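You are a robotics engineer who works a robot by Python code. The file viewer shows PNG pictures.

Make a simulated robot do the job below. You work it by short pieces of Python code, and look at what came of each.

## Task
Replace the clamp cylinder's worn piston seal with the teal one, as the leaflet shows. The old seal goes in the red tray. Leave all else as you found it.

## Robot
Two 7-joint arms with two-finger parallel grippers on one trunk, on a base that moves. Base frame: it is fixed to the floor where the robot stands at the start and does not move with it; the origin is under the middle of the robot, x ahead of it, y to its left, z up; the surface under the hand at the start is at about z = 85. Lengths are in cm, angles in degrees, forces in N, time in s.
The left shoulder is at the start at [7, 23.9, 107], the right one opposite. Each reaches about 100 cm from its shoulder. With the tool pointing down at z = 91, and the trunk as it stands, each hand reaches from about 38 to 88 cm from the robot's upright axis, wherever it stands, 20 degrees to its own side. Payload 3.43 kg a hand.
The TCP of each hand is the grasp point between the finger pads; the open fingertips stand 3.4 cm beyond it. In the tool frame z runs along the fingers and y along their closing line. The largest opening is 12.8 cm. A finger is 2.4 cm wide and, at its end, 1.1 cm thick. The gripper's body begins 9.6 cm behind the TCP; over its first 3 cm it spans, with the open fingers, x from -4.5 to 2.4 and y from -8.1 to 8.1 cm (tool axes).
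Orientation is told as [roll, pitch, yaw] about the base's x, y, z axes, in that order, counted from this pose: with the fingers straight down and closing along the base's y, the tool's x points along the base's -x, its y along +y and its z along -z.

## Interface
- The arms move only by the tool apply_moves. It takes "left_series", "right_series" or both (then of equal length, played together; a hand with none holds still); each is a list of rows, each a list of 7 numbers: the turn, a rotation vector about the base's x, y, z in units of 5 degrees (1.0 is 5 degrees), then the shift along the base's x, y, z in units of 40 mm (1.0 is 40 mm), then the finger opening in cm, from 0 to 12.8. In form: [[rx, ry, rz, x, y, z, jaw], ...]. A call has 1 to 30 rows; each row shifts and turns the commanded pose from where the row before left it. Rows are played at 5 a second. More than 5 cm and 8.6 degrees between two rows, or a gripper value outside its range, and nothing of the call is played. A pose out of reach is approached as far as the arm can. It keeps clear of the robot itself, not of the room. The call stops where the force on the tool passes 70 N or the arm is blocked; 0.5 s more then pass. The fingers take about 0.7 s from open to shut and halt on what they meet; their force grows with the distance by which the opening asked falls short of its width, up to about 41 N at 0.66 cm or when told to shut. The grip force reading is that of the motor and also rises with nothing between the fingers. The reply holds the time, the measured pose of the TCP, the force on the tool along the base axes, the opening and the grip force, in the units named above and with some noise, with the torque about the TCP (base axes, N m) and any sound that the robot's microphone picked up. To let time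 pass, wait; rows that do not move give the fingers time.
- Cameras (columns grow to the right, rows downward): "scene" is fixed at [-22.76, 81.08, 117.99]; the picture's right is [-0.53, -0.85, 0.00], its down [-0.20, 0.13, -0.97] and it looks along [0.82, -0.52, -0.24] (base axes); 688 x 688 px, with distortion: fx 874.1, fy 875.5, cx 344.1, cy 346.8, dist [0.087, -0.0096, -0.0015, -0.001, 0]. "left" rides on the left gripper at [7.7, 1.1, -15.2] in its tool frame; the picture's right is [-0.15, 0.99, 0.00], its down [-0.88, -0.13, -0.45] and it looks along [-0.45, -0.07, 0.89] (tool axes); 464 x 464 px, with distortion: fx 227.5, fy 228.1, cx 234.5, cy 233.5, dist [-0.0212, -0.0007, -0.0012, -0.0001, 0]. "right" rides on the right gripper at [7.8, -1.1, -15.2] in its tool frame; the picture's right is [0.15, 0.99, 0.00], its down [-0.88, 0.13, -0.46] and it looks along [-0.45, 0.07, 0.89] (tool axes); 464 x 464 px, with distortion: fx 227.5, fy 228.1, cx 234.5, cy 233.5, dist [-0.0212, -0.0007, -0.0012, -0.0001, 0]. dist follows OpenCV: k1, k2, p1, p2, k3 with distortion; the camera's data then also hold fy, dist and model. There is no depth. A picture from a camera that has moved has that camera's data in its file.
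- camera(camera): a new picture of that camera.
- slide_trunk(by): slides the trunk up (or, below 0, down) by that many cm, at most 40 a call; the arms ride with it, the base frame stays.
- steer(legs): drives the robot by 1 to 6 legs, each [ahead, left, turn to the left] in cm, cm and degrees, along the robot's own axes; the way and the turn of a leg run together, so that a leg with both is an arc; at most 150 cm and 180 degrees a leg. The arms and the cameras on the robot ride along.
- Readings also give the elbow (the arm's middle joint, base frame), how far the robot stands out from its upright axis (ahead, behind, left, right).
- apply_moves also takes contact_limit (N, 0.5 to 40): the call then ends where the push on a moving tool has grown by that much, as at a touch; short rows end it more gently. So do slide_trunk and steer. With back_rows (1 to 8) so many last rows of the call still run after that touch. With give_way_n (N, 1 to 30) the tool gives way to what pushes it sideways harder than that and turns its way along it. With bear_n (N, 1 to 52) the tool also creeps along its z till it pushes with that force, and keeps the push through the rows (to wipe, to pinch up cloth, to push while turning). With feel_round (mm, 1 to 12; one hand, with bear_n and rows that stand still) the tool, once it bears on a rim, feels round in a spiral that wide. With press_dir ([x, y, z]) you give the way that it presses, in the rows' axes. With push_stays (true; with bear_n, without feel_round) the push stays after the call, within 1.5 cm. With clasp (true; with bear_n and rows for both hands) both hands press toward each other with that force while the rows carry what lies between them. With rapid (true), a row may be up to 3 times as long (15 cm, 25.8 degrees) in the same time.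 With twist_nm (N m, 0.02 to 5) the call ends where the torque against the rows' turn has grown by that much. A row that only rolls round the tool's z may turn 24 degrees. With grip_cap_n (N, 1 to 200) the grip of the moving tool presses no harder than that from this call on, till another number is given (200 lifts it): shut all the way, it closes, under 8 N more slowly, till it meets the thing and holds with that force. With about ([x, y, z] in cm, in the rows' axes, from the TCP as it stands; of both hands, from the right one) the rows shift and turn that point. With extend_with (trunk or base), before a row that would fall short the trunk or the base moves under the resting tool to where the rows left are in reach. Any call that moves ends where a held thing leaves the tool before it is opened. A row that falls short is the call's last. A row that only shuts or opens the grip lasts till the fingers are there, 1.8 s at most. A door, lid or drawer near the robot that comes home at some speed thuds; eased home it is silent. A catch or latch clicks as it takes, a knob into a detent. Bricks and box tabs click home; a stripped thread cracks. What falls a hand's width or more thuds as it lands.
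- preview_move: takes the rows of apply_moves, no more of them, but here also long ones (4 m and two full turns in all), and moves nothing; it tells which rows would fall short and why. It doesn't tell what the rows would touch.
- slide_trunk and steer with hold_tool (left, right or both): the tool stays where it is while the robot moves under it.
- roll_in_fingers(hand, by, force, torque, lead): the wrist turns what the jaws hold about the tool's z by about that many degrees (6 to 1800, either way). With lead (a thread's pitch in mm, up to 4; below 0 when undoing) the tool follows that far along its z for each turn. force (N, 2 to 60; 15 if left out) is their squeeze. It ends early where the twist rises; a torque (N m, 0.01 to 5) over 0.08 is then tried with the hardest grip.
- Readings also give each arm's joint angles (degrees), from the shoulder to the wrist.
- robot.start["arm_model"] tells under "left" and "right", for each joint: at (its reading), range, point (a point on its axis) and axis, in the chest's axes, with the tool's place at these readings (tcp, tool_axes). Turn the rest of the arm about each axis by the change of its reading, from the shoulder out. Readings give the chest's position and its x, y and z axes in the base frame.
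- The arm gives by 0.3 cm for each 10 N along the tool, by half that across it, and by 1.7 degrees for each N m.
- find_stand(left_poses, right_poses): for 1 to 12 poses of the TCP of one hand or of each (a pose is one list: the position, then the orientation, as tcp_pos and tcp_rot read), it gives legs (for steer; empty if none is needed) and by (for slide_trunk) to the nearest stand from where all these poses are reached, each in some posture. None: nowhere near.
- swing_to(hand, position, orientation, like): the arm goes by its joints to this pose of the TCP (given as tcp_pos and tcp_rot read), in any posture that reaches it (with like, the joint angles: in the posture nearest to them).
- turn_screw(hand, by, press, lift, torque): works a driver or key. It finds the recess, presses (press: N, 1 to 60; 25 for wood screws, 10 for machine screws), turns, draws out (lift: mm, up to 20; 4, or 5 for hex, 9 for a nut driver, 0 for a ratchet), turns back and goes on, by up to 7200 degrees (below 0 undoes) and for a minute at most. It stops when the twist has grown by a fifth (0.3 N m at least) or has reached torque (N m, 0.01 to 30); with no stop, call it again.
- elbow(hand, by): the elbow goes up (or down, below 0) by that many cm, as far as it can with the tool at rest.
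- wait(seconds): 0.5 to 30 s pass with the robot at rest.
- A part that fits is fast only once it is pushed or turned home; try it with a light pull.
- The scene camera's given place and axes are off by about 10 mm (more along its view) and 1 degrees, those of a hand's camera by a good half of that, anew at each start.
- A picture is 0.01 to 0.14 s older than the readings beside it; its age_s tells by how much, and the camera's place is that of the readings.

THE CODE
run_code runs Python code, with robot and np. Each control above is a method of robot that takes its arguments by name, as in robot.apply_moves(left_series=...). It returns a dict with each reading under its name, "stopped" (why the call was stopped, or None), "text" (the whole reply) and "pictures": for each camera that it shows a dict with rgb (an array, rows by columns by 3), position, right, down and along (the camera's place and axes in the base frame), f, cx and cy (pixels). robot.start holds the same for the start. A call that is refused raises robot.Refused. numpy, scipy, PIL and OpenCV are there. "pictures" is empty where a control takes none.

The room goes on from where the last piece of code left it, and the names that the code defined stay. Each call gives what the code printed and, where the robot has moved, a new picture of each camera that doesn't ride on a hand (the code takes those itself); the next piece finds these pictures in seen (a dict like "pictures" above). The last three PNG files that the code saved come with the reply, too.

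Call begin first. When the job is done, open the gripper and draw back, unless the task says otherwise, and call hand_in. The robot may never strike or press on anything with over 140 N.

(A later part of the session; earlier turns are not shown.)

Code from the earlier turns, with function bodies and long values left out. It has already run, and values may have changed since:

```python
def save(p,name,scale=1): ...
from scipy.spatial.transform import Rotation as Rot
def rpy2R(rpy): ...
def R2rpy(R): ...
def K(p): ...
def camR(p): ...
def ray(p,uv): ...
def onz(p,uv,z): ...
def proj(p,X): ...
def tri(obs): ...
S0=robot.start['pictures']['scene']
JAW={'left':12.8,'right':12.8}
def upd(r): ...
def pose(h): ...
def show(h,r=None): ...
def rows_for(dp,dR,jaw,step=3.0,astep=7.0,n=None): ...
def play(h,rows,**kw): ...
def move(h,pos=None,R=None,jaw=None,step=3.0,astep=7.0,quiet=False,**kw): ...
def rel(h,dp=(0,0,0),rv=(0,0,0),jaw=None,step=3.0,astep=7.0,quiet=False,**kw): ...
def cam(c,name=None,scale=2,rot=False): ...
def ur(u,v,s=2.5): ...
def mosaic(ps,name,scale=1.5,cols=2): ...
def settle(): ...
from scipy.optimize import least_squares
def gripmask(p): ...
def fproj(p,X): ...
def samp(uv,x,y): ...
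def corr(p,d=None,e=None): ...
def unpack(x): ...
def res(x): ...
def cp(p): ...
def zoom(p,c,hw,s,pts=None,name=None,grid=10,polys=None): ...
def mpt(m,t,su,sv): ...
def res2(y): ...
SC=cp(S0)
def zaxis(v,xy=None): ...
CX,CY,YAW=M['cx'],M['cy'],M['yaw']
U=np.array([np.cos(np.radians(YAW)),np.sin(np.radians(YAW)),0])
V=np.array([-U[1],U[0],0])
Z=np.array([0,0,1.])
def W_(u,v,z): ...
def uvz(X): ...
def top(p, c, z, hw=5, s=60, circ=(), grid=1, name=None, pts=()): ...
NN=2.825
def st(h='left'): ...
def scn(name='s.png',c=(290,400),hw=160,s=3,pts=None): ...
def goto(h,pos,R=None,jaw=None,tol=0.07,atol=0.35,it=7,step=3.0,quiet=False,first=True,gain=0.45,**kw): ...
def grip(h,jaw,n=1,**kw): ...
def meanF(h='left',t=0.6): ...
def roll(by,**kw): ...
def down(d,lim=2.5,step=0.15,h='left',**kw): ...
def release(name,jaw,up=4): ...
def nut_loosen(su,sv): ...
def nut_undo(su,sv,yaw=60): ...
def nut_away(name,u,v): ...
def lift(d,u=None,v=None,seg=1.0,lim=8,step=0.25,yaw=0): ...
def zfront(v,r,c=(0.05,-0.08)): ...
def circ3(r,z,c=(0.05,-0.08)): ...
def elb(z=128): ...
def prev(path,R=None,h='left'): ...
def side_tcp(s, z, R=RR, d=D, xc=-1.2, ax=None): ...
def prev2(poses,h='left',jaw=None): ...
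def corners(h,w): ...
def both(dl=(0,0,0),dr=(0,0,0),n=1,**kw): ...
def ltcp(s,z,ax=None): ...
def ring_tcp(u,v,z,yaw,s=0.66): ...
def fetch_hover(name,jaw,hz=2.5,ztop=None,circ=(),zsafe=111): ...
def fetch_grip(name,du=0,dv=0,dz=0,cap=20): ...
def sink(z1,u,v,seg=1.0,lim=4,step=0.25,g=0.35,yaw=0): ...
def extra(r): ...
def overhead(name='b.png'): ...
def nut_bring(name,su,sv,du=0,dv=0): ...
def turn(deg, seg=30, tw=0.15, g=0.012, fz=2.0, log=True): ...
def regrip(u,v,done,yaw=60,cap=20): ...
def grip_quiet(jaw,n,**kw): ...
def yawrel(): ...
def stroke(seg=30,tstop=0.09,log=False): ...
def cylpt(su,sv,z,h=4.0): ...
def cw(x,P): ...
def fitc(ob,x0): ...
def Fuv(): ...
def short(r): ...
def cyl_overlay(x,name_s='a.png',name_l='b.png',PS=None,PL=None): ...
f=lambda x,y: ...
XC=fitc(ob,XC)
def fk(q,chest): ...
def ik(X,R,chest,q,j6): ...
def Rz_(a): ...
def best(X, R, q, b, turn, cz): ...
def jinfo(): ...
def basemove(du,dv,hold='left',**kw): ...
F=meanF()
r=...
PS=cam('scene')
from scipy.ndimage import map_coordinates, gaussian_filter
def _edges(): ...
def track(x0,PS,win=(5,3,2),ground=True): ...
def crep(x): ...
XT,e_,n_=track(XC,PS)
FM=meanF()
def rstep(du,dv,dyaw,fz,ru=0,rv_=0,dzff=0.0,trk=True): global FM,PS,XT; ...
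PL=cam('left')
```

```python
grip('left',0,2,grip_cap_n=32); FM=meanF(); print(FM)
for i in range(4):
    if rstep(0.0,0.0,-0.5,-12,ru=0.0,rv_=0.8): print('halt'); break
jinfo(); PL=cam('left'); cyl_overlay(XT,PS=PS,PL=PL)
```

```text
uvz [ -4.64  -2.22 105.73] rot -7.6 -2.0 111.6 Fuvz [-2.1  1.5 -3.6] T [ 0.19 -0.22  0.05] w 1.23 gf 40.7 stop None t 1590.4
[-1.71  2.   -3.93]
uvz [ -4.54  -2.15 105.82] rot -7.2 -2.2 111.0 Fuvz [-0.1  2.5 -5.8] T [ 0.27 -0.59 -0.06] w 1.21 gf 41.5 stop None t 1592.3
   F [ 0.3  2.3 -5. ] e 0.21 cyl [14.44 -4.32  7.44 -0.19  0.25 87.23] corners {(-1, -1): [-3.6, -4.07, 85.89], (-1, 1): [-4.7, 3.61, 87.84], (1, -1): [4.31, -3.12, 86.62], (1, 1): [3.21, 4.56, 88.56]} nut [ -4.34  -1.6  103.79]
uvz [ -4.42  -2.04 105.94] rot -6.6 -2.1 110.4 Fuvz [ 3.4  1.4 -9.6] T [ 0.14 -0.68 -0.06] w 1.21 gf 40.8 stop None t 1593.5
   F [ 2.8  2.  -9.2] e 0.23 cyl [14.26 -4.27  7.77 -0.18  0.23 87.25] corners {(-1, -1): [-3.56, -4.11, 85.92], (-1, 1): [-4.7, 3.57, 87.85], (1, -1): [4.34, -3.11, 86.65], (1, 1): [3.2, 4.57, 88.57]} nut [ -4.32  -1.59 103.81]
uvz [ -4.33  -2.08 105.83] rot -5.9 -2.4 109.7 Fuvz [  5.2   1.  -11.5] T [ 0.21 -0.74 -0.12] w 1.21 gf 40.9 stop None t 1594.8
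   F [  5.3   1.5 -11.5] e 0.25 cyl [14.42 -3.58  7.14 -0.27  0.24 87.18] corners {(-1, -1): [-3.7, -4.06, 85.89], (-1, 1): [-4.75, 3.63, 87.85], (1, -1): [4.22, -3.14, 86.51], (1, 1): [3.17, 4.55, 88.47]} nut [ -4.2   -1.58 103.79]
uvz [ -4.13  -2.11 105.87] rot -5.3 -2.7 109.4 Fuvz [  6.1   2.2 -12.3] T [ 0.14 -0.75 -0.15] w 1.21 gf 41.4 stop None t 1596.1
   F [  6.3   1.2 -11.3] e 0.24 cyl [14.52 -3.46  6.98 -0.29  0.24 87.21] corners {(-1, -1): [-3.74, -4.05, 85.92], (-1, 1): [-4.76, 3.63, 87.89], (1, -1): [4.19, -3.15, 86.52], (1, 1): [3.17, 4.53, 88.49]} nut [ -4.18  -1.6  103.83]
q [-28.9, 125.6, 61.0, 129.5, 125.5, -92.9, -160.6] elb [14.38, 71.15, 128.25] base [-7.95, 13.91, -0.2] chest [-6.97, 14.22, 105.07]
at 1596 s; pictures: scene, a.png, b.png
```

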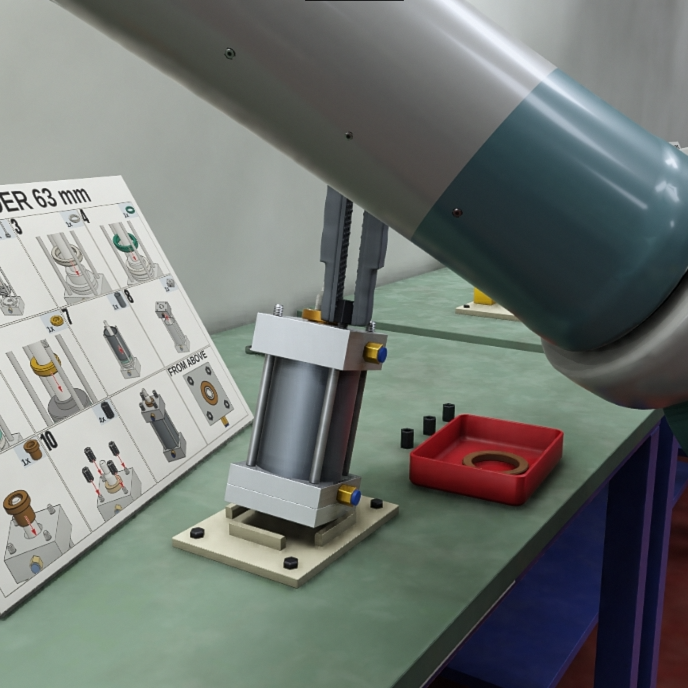

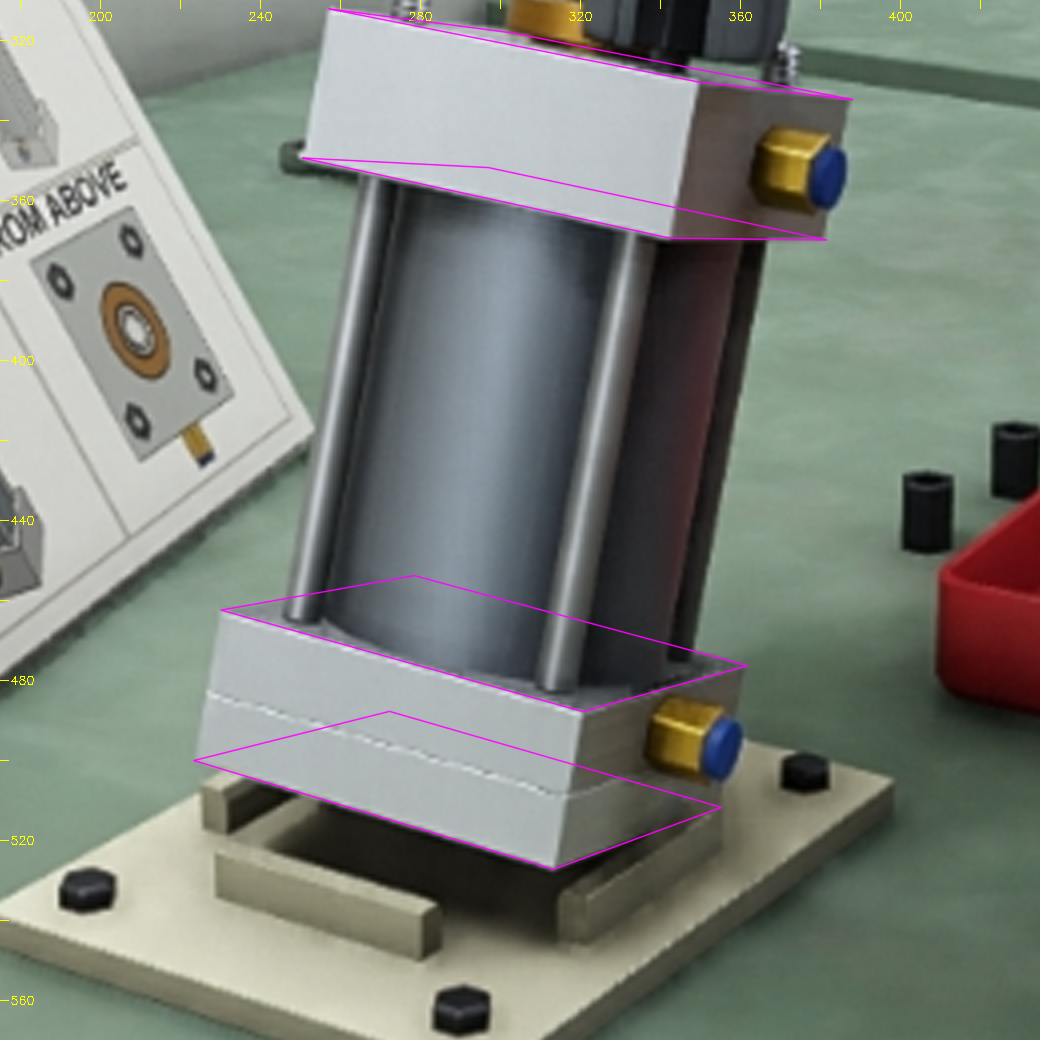

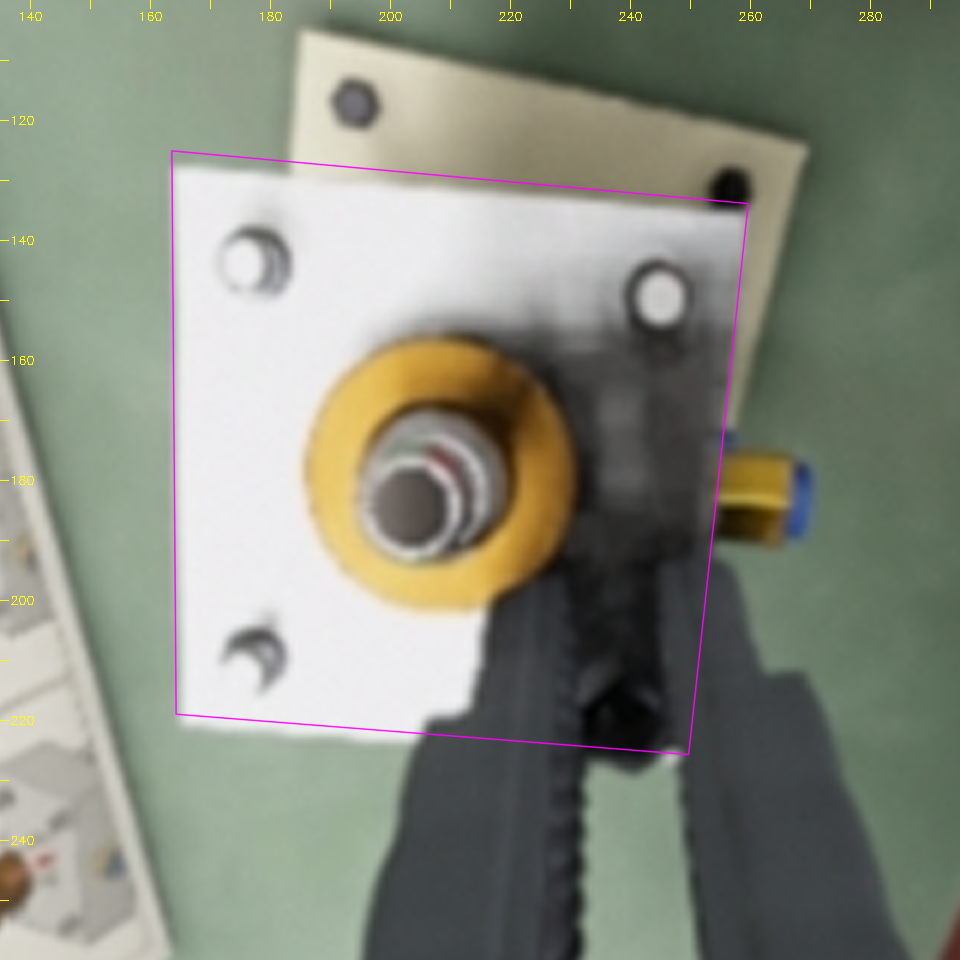

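```python
for i in range(4):
    if rstep(0.3,0.05,-0.3,-9,ru=0.0,rv_=0.8): print('halt'); break
    if FM[0]<-2: print('contact'); break
jinfo(); PL=cam('left'); cyl_overlay(XT,PS=PS,PL=PL)
```

```text
uvz [ -4.    -2.06 105.78] rot -4.5 -3.0 109.0 Fuvz [ 4.   1.1 -7.6] T [-0.03 -0.67 -0.12] w 1.21 gf 41.0 stop None t 1597.5
   F [ 3.4  0.6 -8.3] e 0.24 cyl [14.33 -2.71  6.77 -0.27  0.21 87.17] corners {(-1, -1): [-3.75, -4.08, 85.95], (-1, 1): [-4.73, 3.62, 87.91], (1, -1): [4.19, -3.19, 86.44], (1, 1): [3.21, 4.5, 88.4]} nut [ -3.95  -1.55 103.85]
uvz [ -3.55  -2.11 106.  ] rot -3.4 -3.2 108.7 Fuvz [ 5.2  0.6 -9.9] T [ 0.03 -0.59 -0.14] w 1.2 gf 40.9 stop None t 1599.1
   F [ 5.5  0.8 -8.8] e 0.22 cyl [14.08 -1.26  6.36 -0.26  0.18 87.13] corners {(-1, -1): [-3.79, -4.1, 86.03], (-1, 1): [-4.69, 3.61, 87.96], (1, -1): [4.16, -3.24, 86.31], (1, 1): [3.26, 4.47, 88.24]} nut [ -3.52  -1.47 103.91]
uvz [ -3.23  -2.14 105.88] rot -2.5 -3.3 108.5 Fuvz [ 5.5  1.6 -9.1] T [ 0.13 -0.54 -0.07] w 1.2 gf 41.9 stop None t 1600.6
   F [ 5.5  1.3 -9.1] e 0.22 cyl [14.19 -0.5   6.31 -0.21  0.16 87.05] corners {(-1, -1): [-3.75, -4.12, 85.99], (-1, 1): [-4.63, 3.59, 87.94], (1, -1): [4.2, -3.26, 86.17], (1, 1): [3.33, 4.45, 88.12]} nut [ -3.25  -1.51 103.87]
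uvz [ -2.9   -1.89 105.85] rot -1.7 -3.6 108.2 Fuvz [ 6.2  0.5 -8.8] T [ 0.13 -0.51 -0.1 ] w 1.2 gf 41.8 stop None t 1602.1
   F [ 5.3  0.8 -8.4] e 0.21 cyl [14.16  0.63  6.15 -0.2   0.17 86.95] corners {(-1, -1): [-3.76, -4.12, 85.96], (-1, 1): [-4.59, 3.59, 87.92], (1, -1): [4.2, -3.26, 85.98], (1, 1): [3.36, 4.45, 87.94]} nut [ -2.9   -1.48 103.83]
q [-30.7, 124.9, 60.4, 125.5, 126.7, -94.3, -165.5] elb [14.74, 71.7, 127.76] base [-7.95, 13.91, -0.2] chest [-6.99, 14.21, 105.07]
at 1602 s; pictures: scene, a.png, b.png
```

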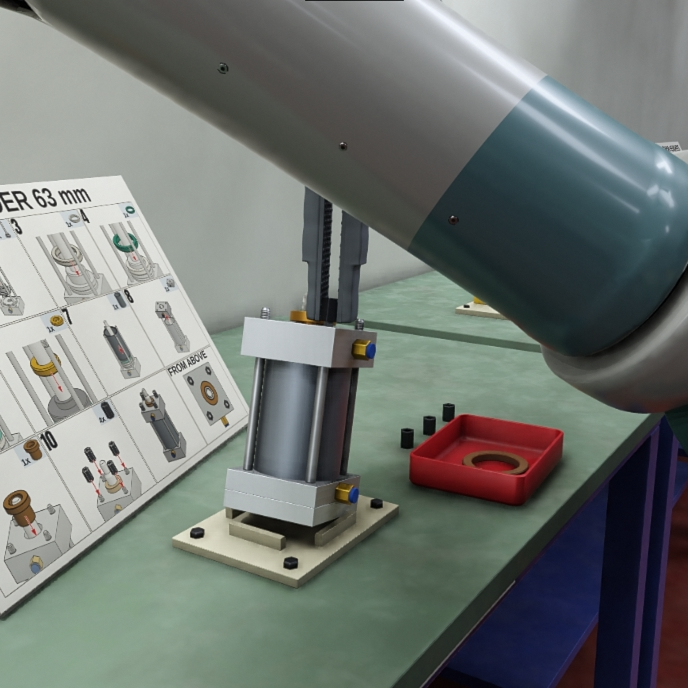

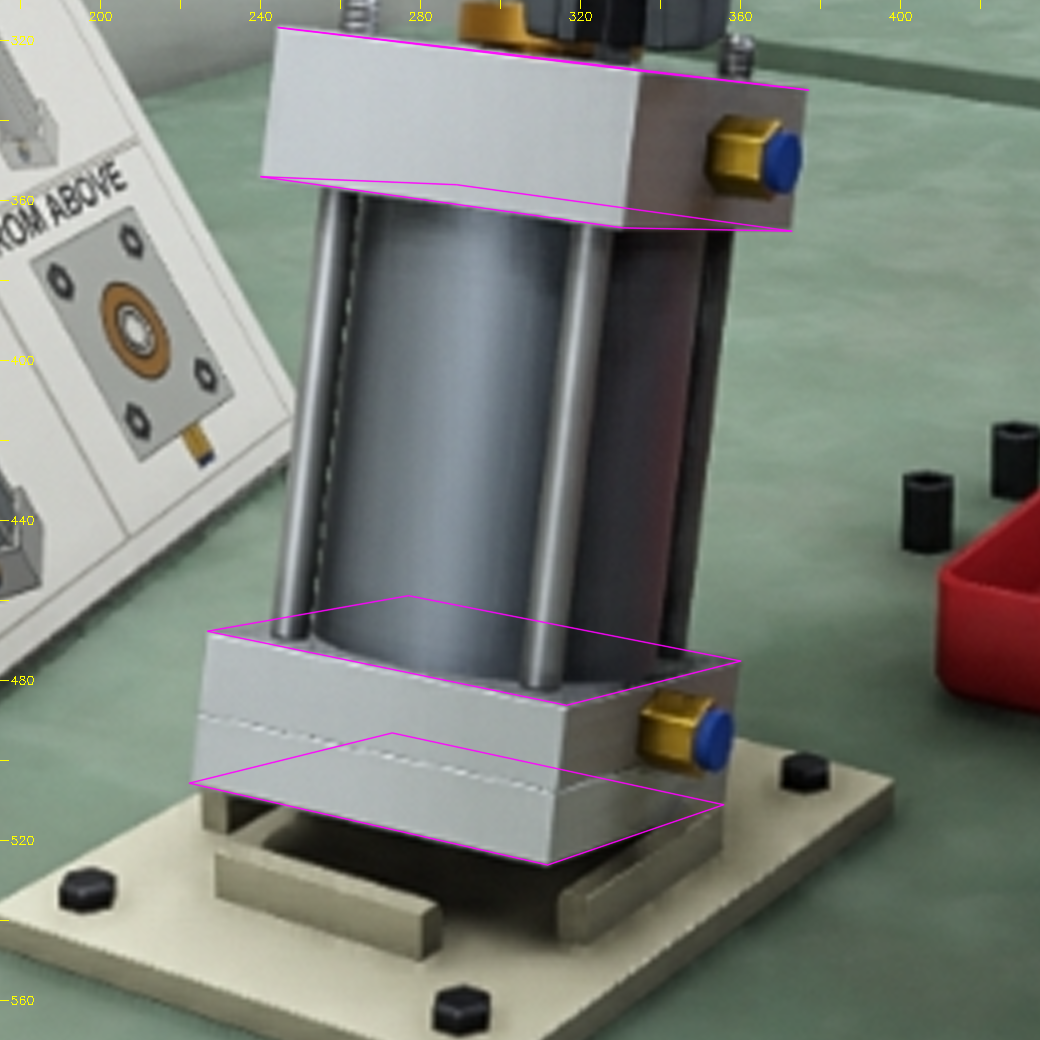

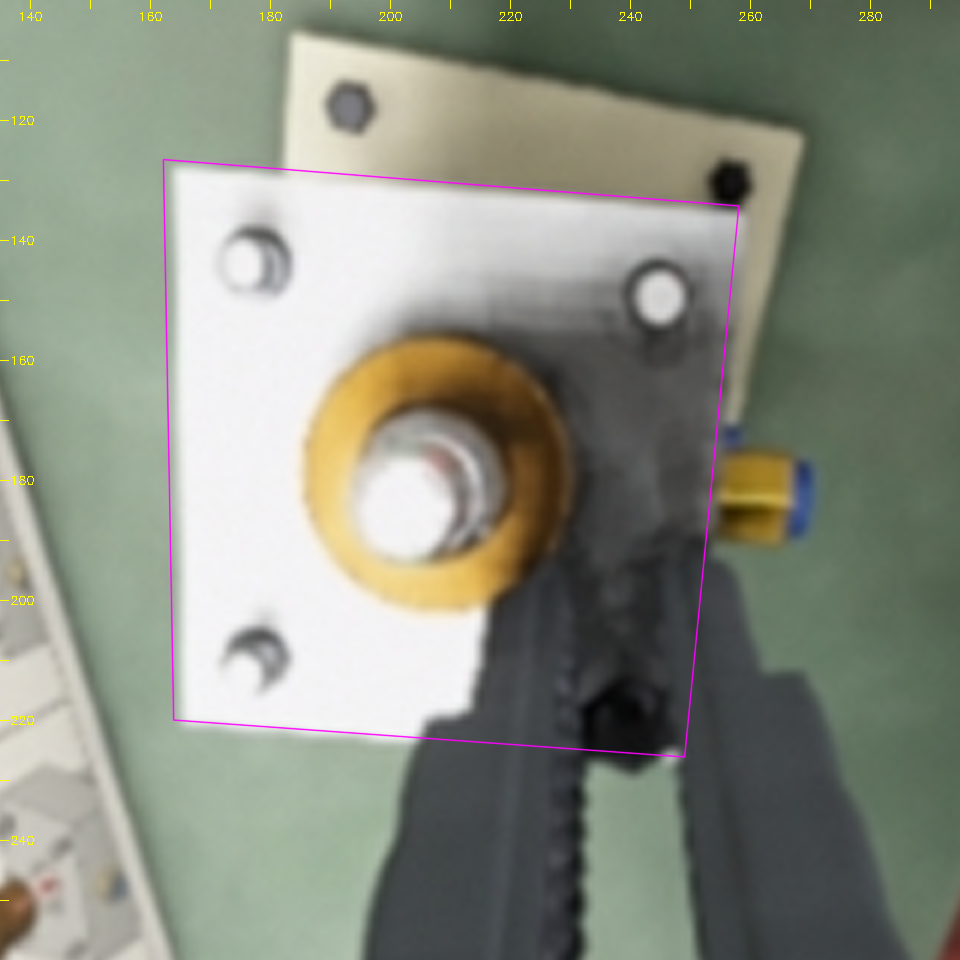

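```python
Xn,Rn=pose('left')
def rot_about(X,R,P,rv):
    D=Rot.from_rotvec(rv,degrees=True).as_matrix(); return P+D@(X-P),D@R
X1,R1=rot_about(Xn,Rn,W_(-4.1,-0.6,86.8),-8*Z)
X2,R2=rot_about(X1,R1,W_(0,-4,85.8),-14*U)
print(uvz(X1),uvz(X2)); ok=prev2([(X1,R1),(X2,R2)])
if ok:
  for i in range(3):
    if rstep(0.0,0.2,-1.6,-7,ru=-0.8,rv_=0.1,dzff=-0.04): print('halt'); break
jinfo(); PL=cam('left'); cyl_overlay(XT,PS=PS,PL=PL)
```

```text
[ -3.09  -2.05 105.85] [ -3.09   2.74 104.78]
every row is in reach
uvz [ -2.7   -1.8  105.96] rot -1.2 -3.5 106.6 Fuvz [ 4.8 -0.2 -8.4] T [ 0.13 -0.39  0.  ] w 1.2 gf 41.0 stop None t 1603.5
   F [ 4.7  1.3 -8.5] e 0.24 cyl [13.81  0.94  5.82 -0.2   0.17 86.91] corners {(-1, -1): [-3.79, -4.11, 85.97], (-1, 1): [-4.57, 3.62, 87.88], (1, -1): [4.17, -3.29, 85.94], (1, 1): [3.38, 4.44, 87.85]} nut [ -2.81  -1.36 103.81]
uvz [ -2.84  -1.53 105.92] rot -0.9 -2.5 105.0 Fuvz [ 5.2  1.2 -7.3] T [ 0.19 -0.35  0.  ] w 1.19 gf 40.6 stop None t 1604.9
   F [ 5.   0.7 -6. ] e 0.24 cyl [13.03  0.98  5.77 -0.19  0.18 86.87] corners {(-1, -1): [-3.78, -4.11, 85.98], (-1, 1): [-4.56, 3.65, 87.79], (1, -1): [4.18, -3.29, 85.94], (1, 1): [3.39, 4.46, 87.75]} nut [ -2.81  -1.11 103.79]
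uvz [ -2.81  -1.27 105.9 ] rot -0.6 -1.9 103.4 Fuvz [ 4.4  1.7 -7.3] T [ 0.1  -0.29  0.08] w 1.19 gf 40.8 stop None t 1606.3
   F [ 4.9  0.6 -6.3] e 0.25 cyl [12.37  1.03  5.49 -0.18  0.16 86.82] corners {(-1, -1): [-3.78, -4.12, 86.0], (-1, 1): [-4.53, 3.66, 87.71], (1, -1): [4.18, -3.34, 85.93], (1, 1): [3.43, 4.44, 87.65]} nut [ -2.78  -0.93 103.76]
q [-30.8, 122.3, 61.2, 125.9, 126.5, -94.5, -170.8] elb [14.02, 72.68, 125.9] base [-7.95, 13.91, -0.2] chest [-7.01, 14.2, 105.07]
at 1606 s; pictures: scene, a.png, b.png
```

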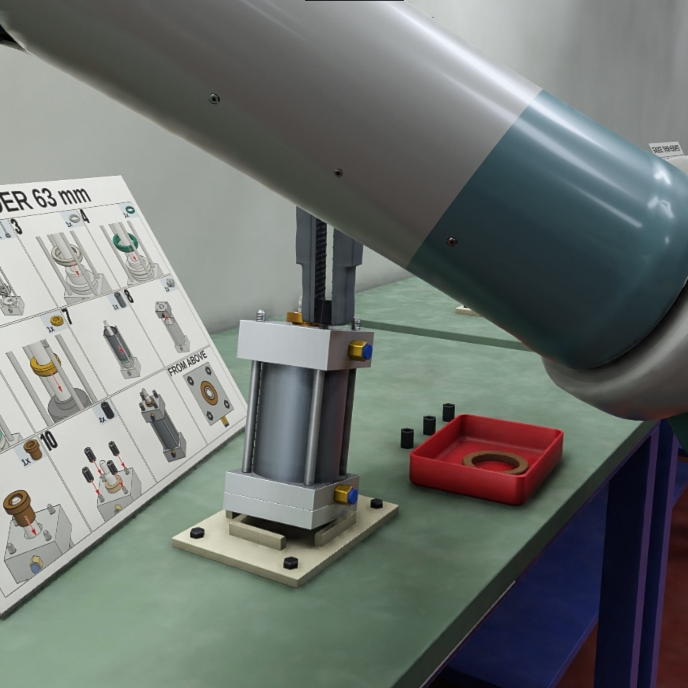

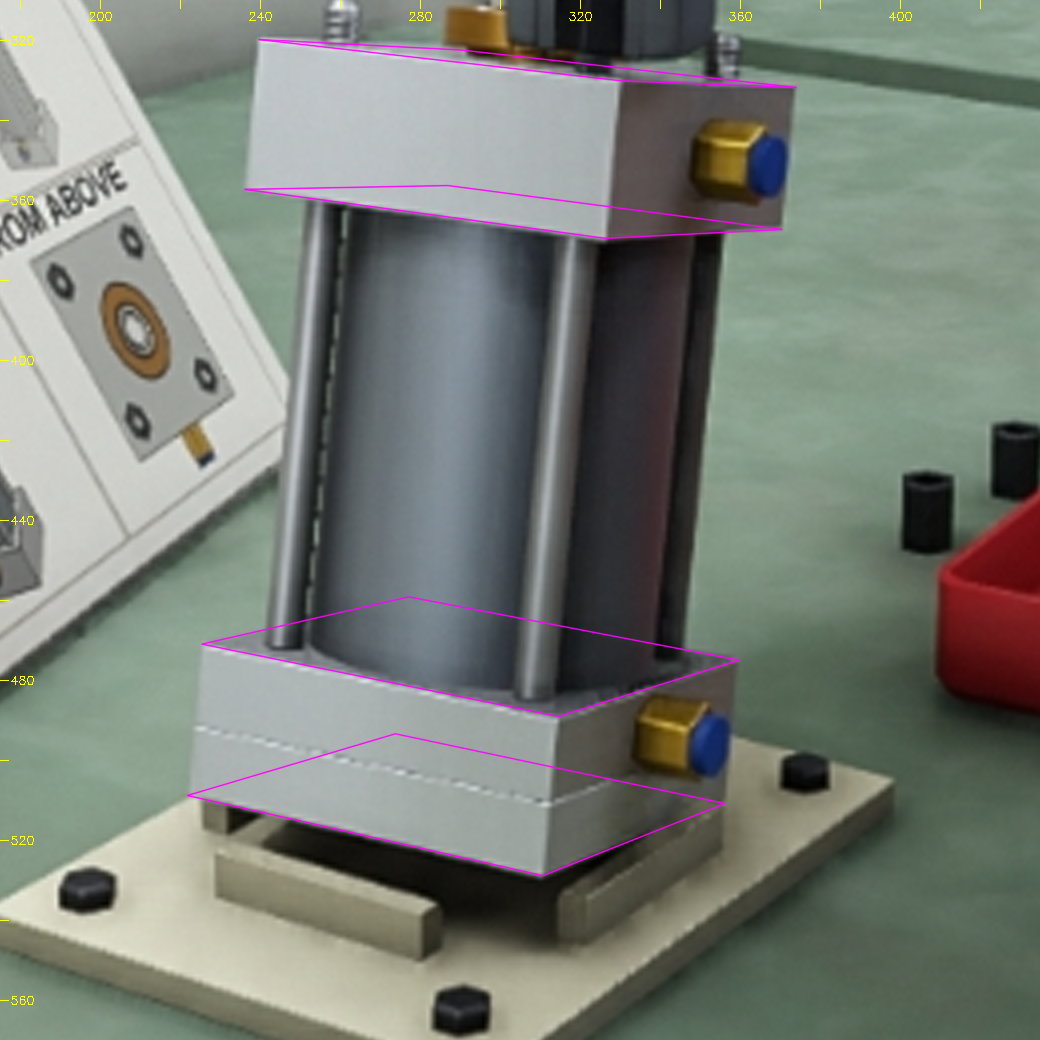

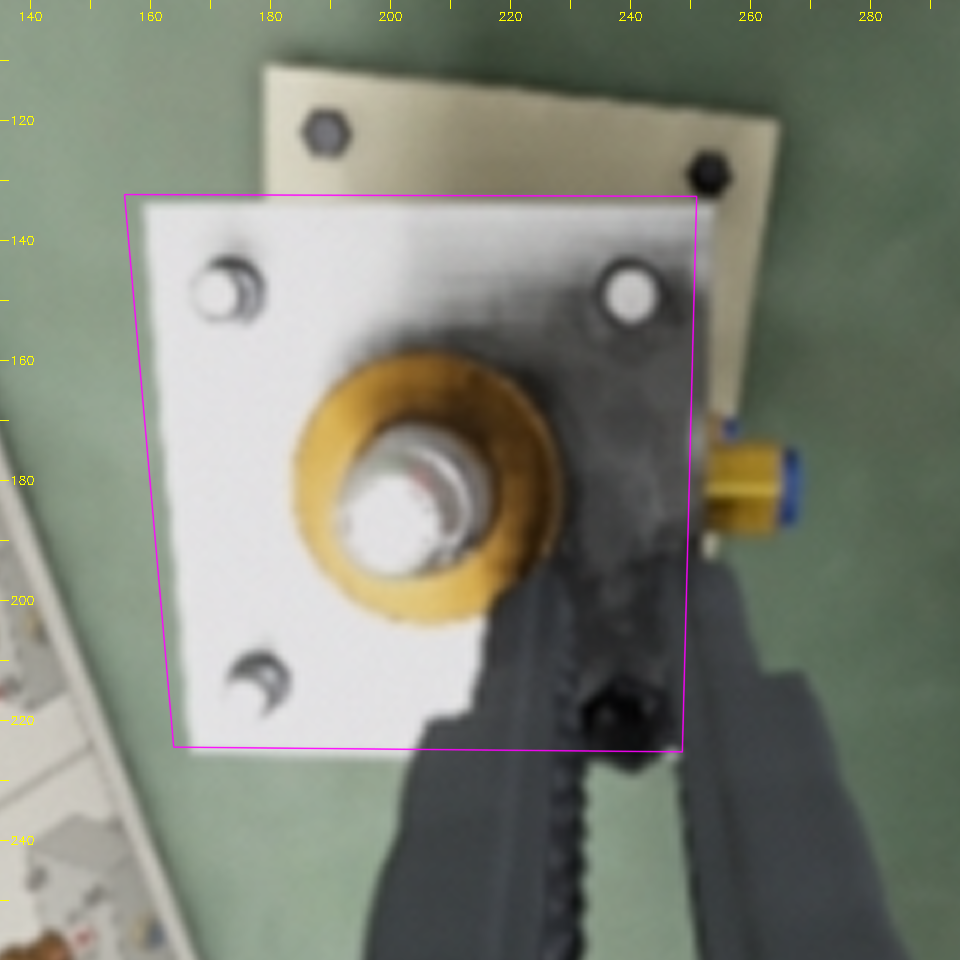

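```python
for i in range(4):
    if rstep(0.0,0.3,0.5,-3,ru=-1.6,rv_=0.0,dzff=-0.06): print('halt'); break
jinfo(); PL=cam('left'); cyl_overlay(XT,PS=PS,PL=PL)
```

```text
uvz [ -2.84  -0.91 105.85] rot -0.4 -0.4 103.7 Fuvz [ 4.7  1.7 -3.5] T [ 0.21 -0.23  0.  ] w 1.19 gf 41.2 stop None t 1607.7
   F [ 5.3  0.9 -4.6] e 0.25 cyl [11.1   1.04  5.31 -0.14  0.16 86.77] corners {(-1, -1): [-3.77, -4.13, 86.03], (-1, 1): [-4.49, 3.69, 87.57], (1, -1): [4.2, -3.38, 85.96], (1, 1): [3.48, 4.44, 87.5]} nut [ -2.76  -0.55 103.72]
uvz [ -2.77  -0.49 105.87] rot -0.2 1.0 104.2 Fuvz [ 5.1  2.9 -2.9] T [ 0.4  -0.42 -0.02] w 1.19 gf 41.1 stop None t 1609.1
   F [ 5.4  2.3 -1.7] e 0.25 cyl [ 9.99  1.14  5.23 -0.14  0.17 86.73] corners {(-1, -1): [-3.77, -4.12, 86.08], (-1, 1): [-4.48, 3.72, 87.47], (1, -1): [4.2, -3.38, 85.99], (1, 1): [3.48, 4.46, 87.38]} nut [ -2.75  -0.2  103.7 ]
uvz [ -2.67  -0.1  105.78] rot 0.0 2.4 104.9 Fuvz [ 5.9  3.2 -0.9] T [ 0.41 -0.56 -0.07] w 1.19 gf 40.8 stop None t 1610.6
   F [ 5.4  2.3 -1.1] e 0.26 cyl [ 8.98  1.04  4.84 -0.1   0.17 86.66] corners {(-1, -1): [-3.76, -4.1, 86.08], (-1, 1): [-4.42, 3.77, 87.33], (1, -1): [4.21, -3.42, 85.99], (1, 1): [3.55, 4.45, 87.24]} nut [ -2.74   0.12 103.63]
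uvz [ -2.71   0.22 105.6 ] rot 0.4 3.8 105.0 Fuvz [ 6.4  2.1 -1.2] T [ 0.5  -0.68 -0.1 ] w 1.2 gf 41.6 stop None t 1612.0
   F [ 5.5  2.6 -1.1] e 0.24 cyl [ 8.37  0.71  4.5  -0.04  0.19 86.64] corners {(-1, -1): [-3.72, -4.07, 86.08], (-1, 1): [-4.34, 3.82, 87.25], (1, -1): [4.26, -3.44, 86.03], (1, 1): [3.64, 4.45, 87.2]} nut [ -2.77   0.33 103.59]
q [-29.1, 116.4, 61.4, 127.2, 125.7, -93.3, -171.2] elb [11.41, 75.01, 123.38] base [-7.95, 13.91, -0.2] chest [-7.0, 14.3, 105.2]
at 1612 s; pictures: scene, a.png, b.png
```

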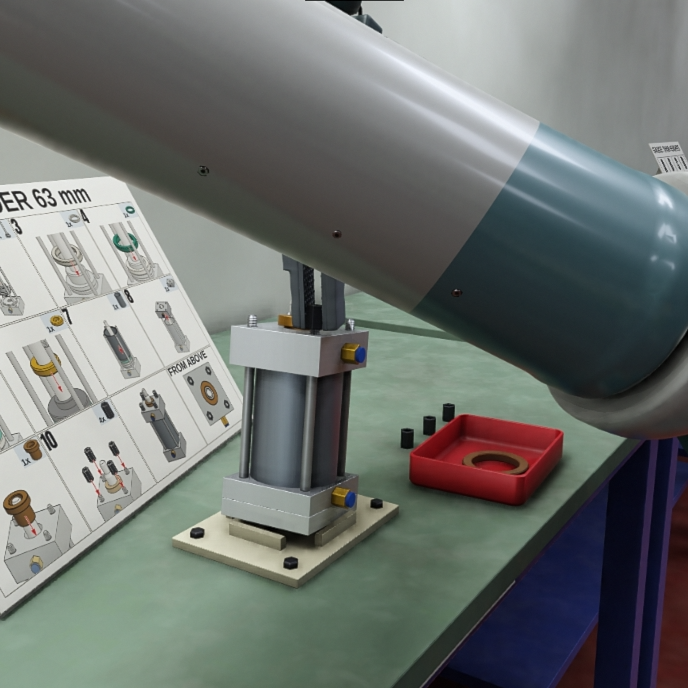

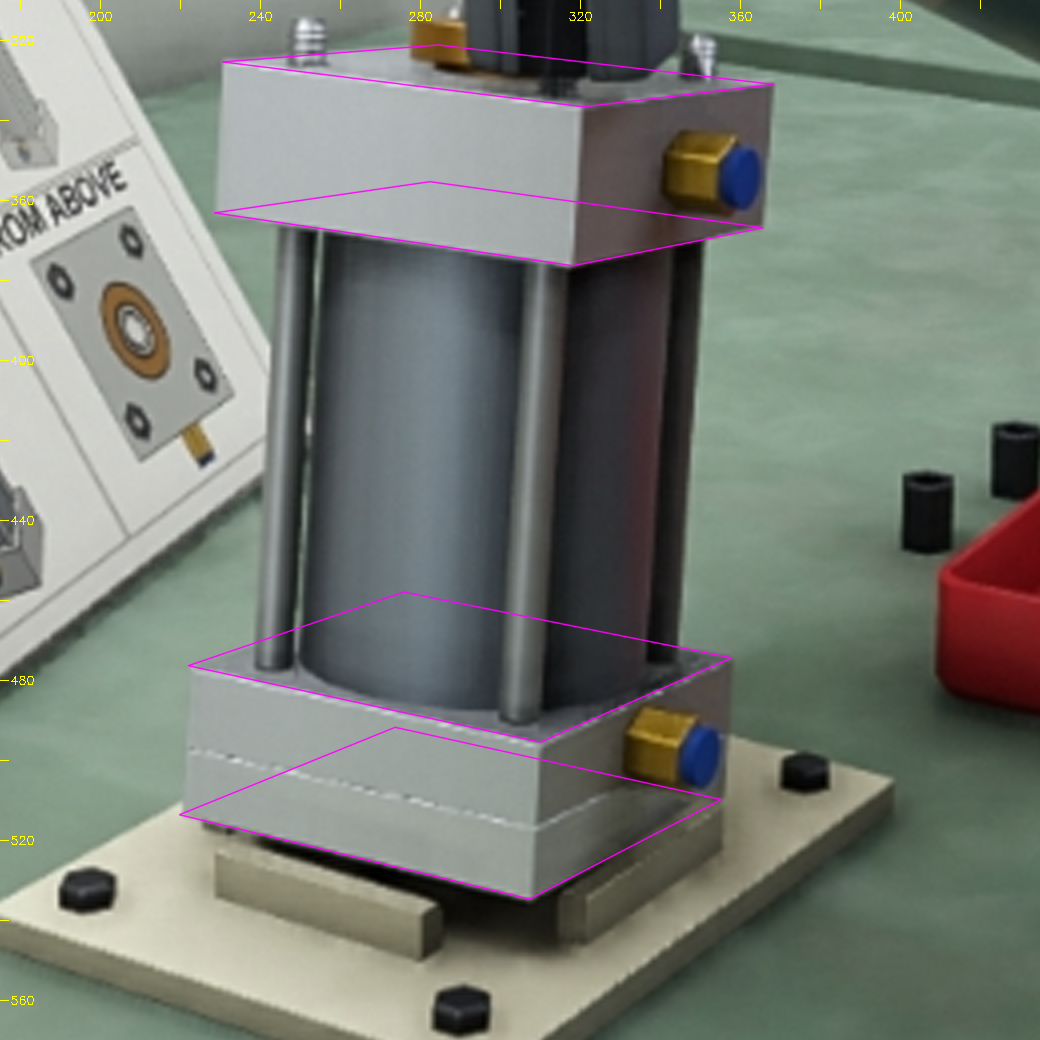

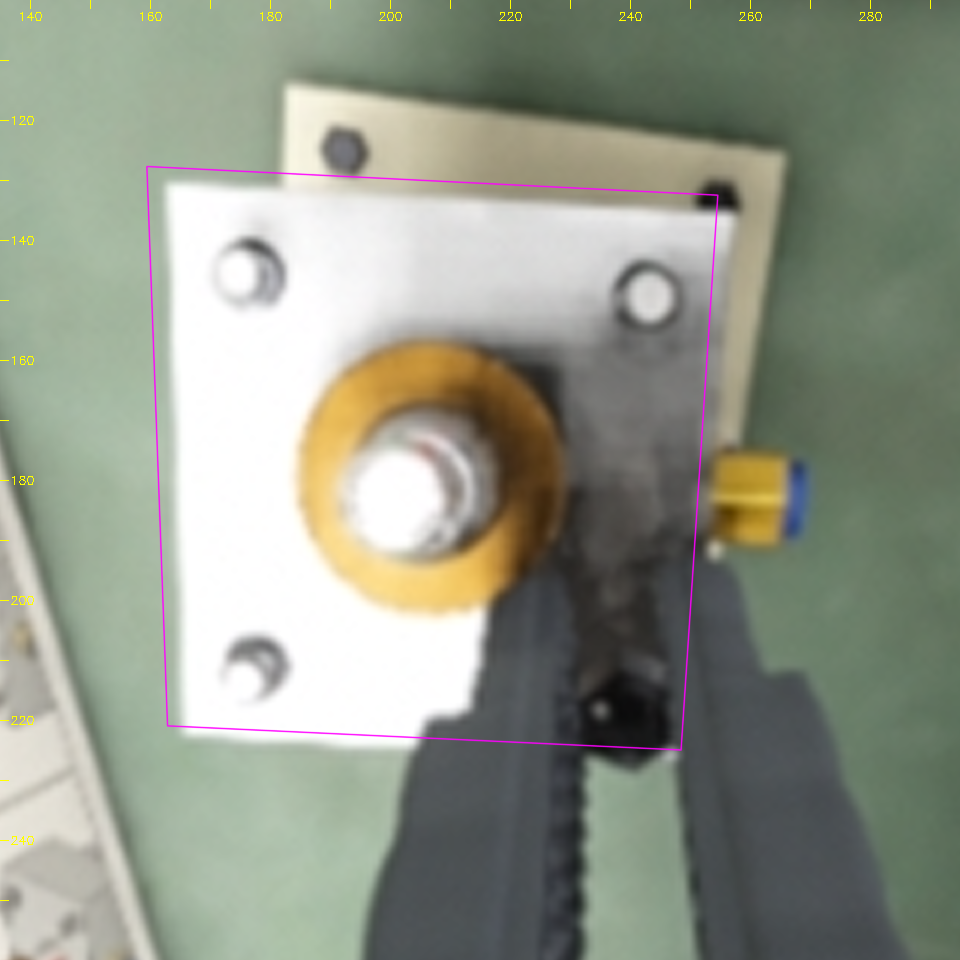

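```python
for i in range(5):
    if rstep(0.03,0.0,-0.4,7,ru=0.0,rv_=-1.1,dzff=0.0): print('halt'); break
jinfo(); PL=cam('left'); cyl_overlay(XT,PS=PS,PL=PL)
```

```text
uvz [ -2.87   0.27 105.75] rot -0.1 4.2 104.7 Fuvz [4.9 2.5 1.6] T [ 0.43 -0.43 -0.07] w 1.2 gf 40.9 stop None t 1613.3
   F [4.4 2.3 1.5] e 0.26 cyl [ 8.39  0.53  4.01 -0.02  0.18 86.62] corners {(-1, -1): [-3.74, -4.04, 86.05], (-1, 1): [-4.29, 3.85, 87.22], (1, -1): [4.24, -3.48, 86.01], (1, 1): [3.69, 4.41, 87.18]} nut [ -2.79   0.35 103.56]
left pos [31.98, 47.05, 105.5] rot [-0.7, 4.6, 128.8] F [1.4, 3.2, -5.9] T [0.34, -0.18, -0.04] w 1.19 gf 41.0 stop stopped in row 2 (left hand): the force on the tool changed by as much as was asked; the commanded pose now lies on the row's line, as far along as the tool got t 1614.5
["stopped in row 2 (left hand): the force on the tool changed by as much as was asked; the commanded pose now lies on the row's line, as far along as the tool got"]
uvz [ -2.81   0.42 105.5 ] rot -0.7 4.7 104.5 Fuvz [ 3.1  1.  -7.4] T [ 0.31 -0.52 -0.12] w 1.19 gf 40.9 stop None t 1615.1
   F [ 3.5  2.4 -6.9] e 0.21 cyl [ 8.1  -0.08  2.13  0.09  0.18 86.39] corners {(-1, -1): [-3.76, -3.93, 85.81], (-1, 1): [-4.05, 3.99, 86.94], (1, -1): [4.24, -3.63, 85.84], (1, 1): [3.94, 4.28, 86.97]} nut [ -2.82   0.51 103.31]
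halt
q [-28.7, 115.7, 61.4, 128.5, 124.5, -92.7, -171.1] elb [11.1, 75.68, 123.01] base [-7.95, 13.91, -0.2] chest [-6.99, 14.31, 105.2]
at 1615 s; pictures: scene, a.png, b.png
```

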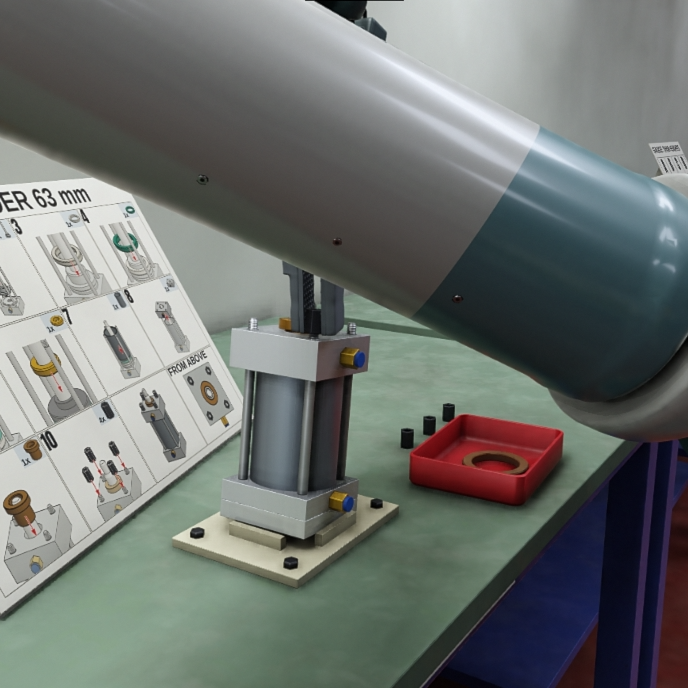

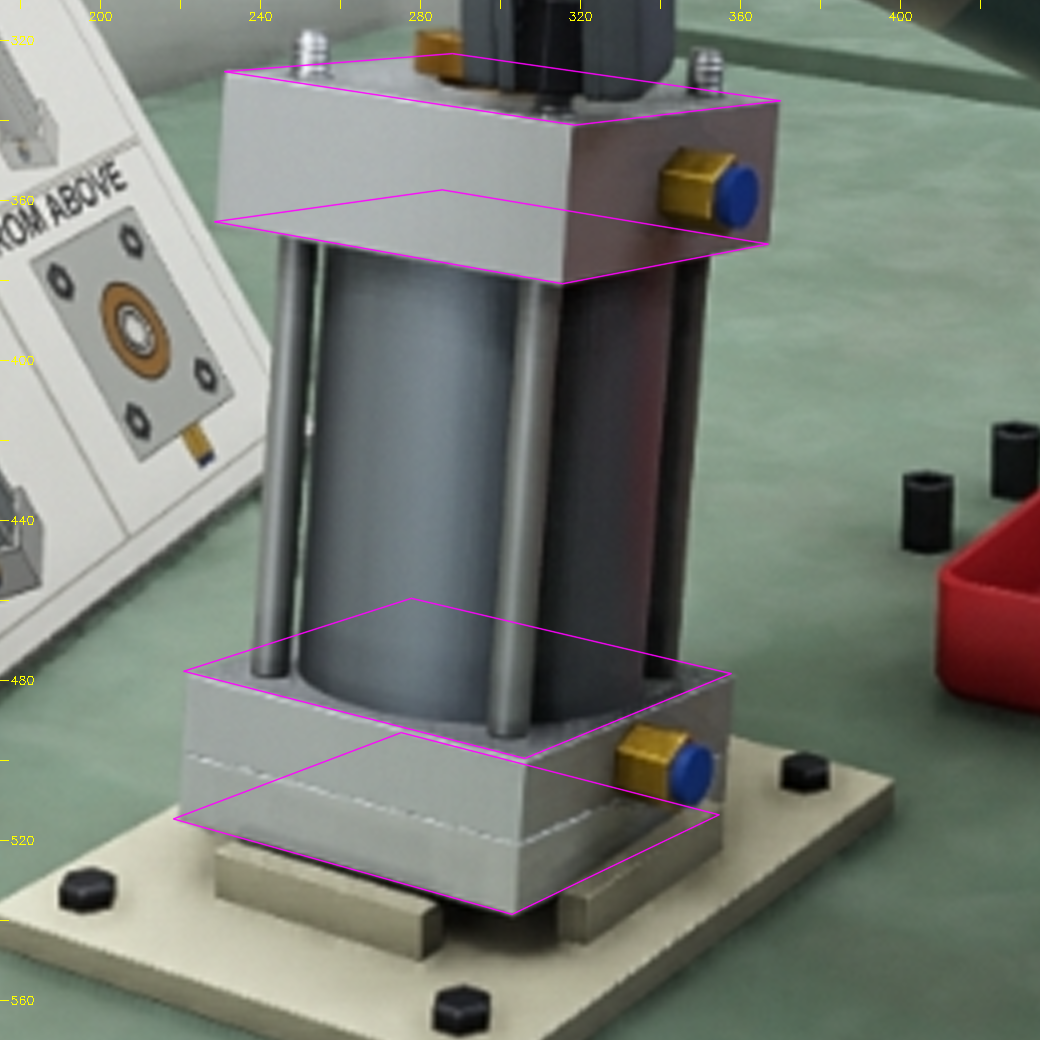

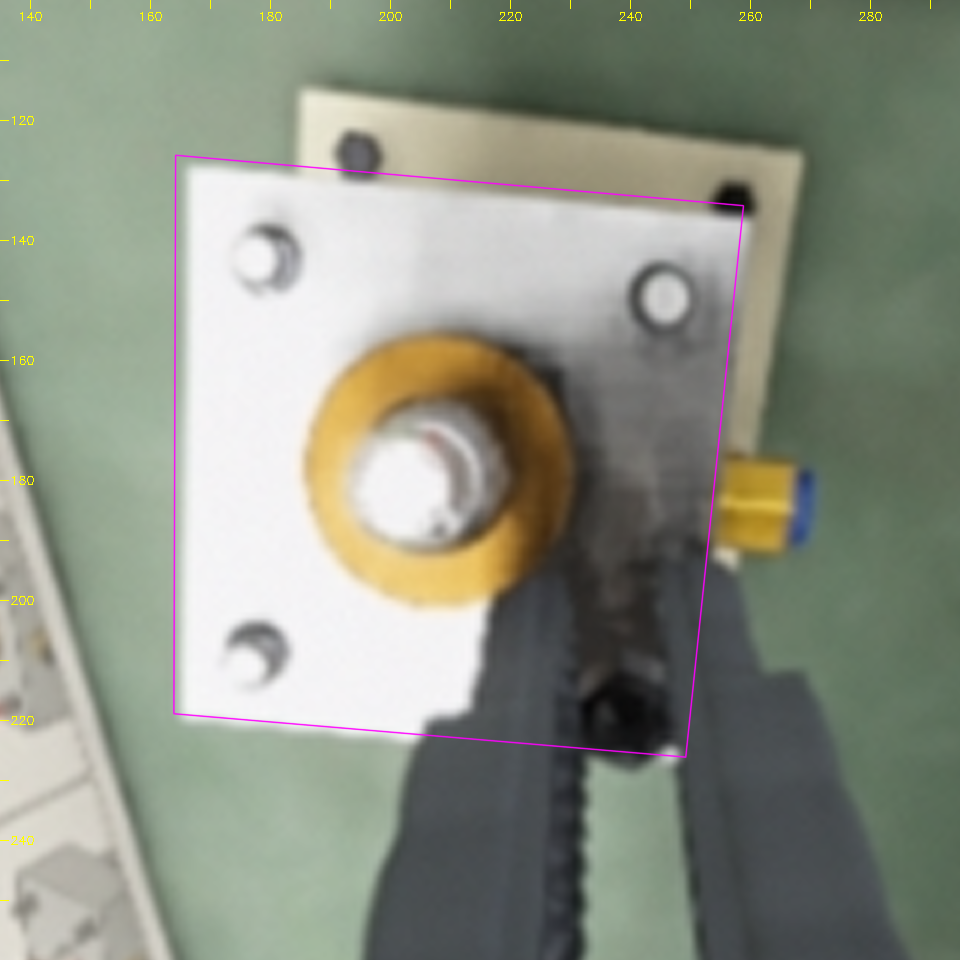

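```python
def bp(c,px,z):
    s_=least_squares(lambda x:fproj(c,W_(x[0],x[1],z))-np.array(px),[0,0]); return s_.x.round(2)
def ribpolys(gap=4.15,t=0.6,hl=2.3,zt=86.7):
    L=[]
    for A,B in [((-hl,gap),(hl,gap+t)),((-gap-t,-hl),(-gap,hl))]:
        for z in(85.8,zt): L.append(fproj(SC,np.array([W_(A[0],A[1],z),W_(B[0],A[1],z),W_(B[0],B[1],z),W_(A[0],B[1],z)])))
    return L
z1=zoom(PS,(285,528),70,8,name='a.png',grid=10)
z2=zoom(S0,(285,528),70,8,name='b.png',grid=10)
for nm,px in [('+v outer bottom -u end',(280.25,550)),('+v inner bottom -u end',(285,547.3)),('+v outer bottom +u end',(229,533.5)),('-u outer bottom +v end',(321.5,545.5)),('-u inner bottom +v end',(314.7,544)),('-u outer bottom -v end',(355.3,523))]:
    print(nm,bp(SC,px,85.8))
```

```text
+v outer bottom -u end [-2.39  4.6 ]
+v inner bottom -u end [-2.44  4.06]
+v outer bottom +u end [2.64 4.56]
-u outer bottom +v end [-4.61  2.3 ]
-u inner bottom +v end [-4.03  2.38]
-u outer bottom -v end [-4.73 -2.46]
at 1615 s; pictures: a.png, b.png
```

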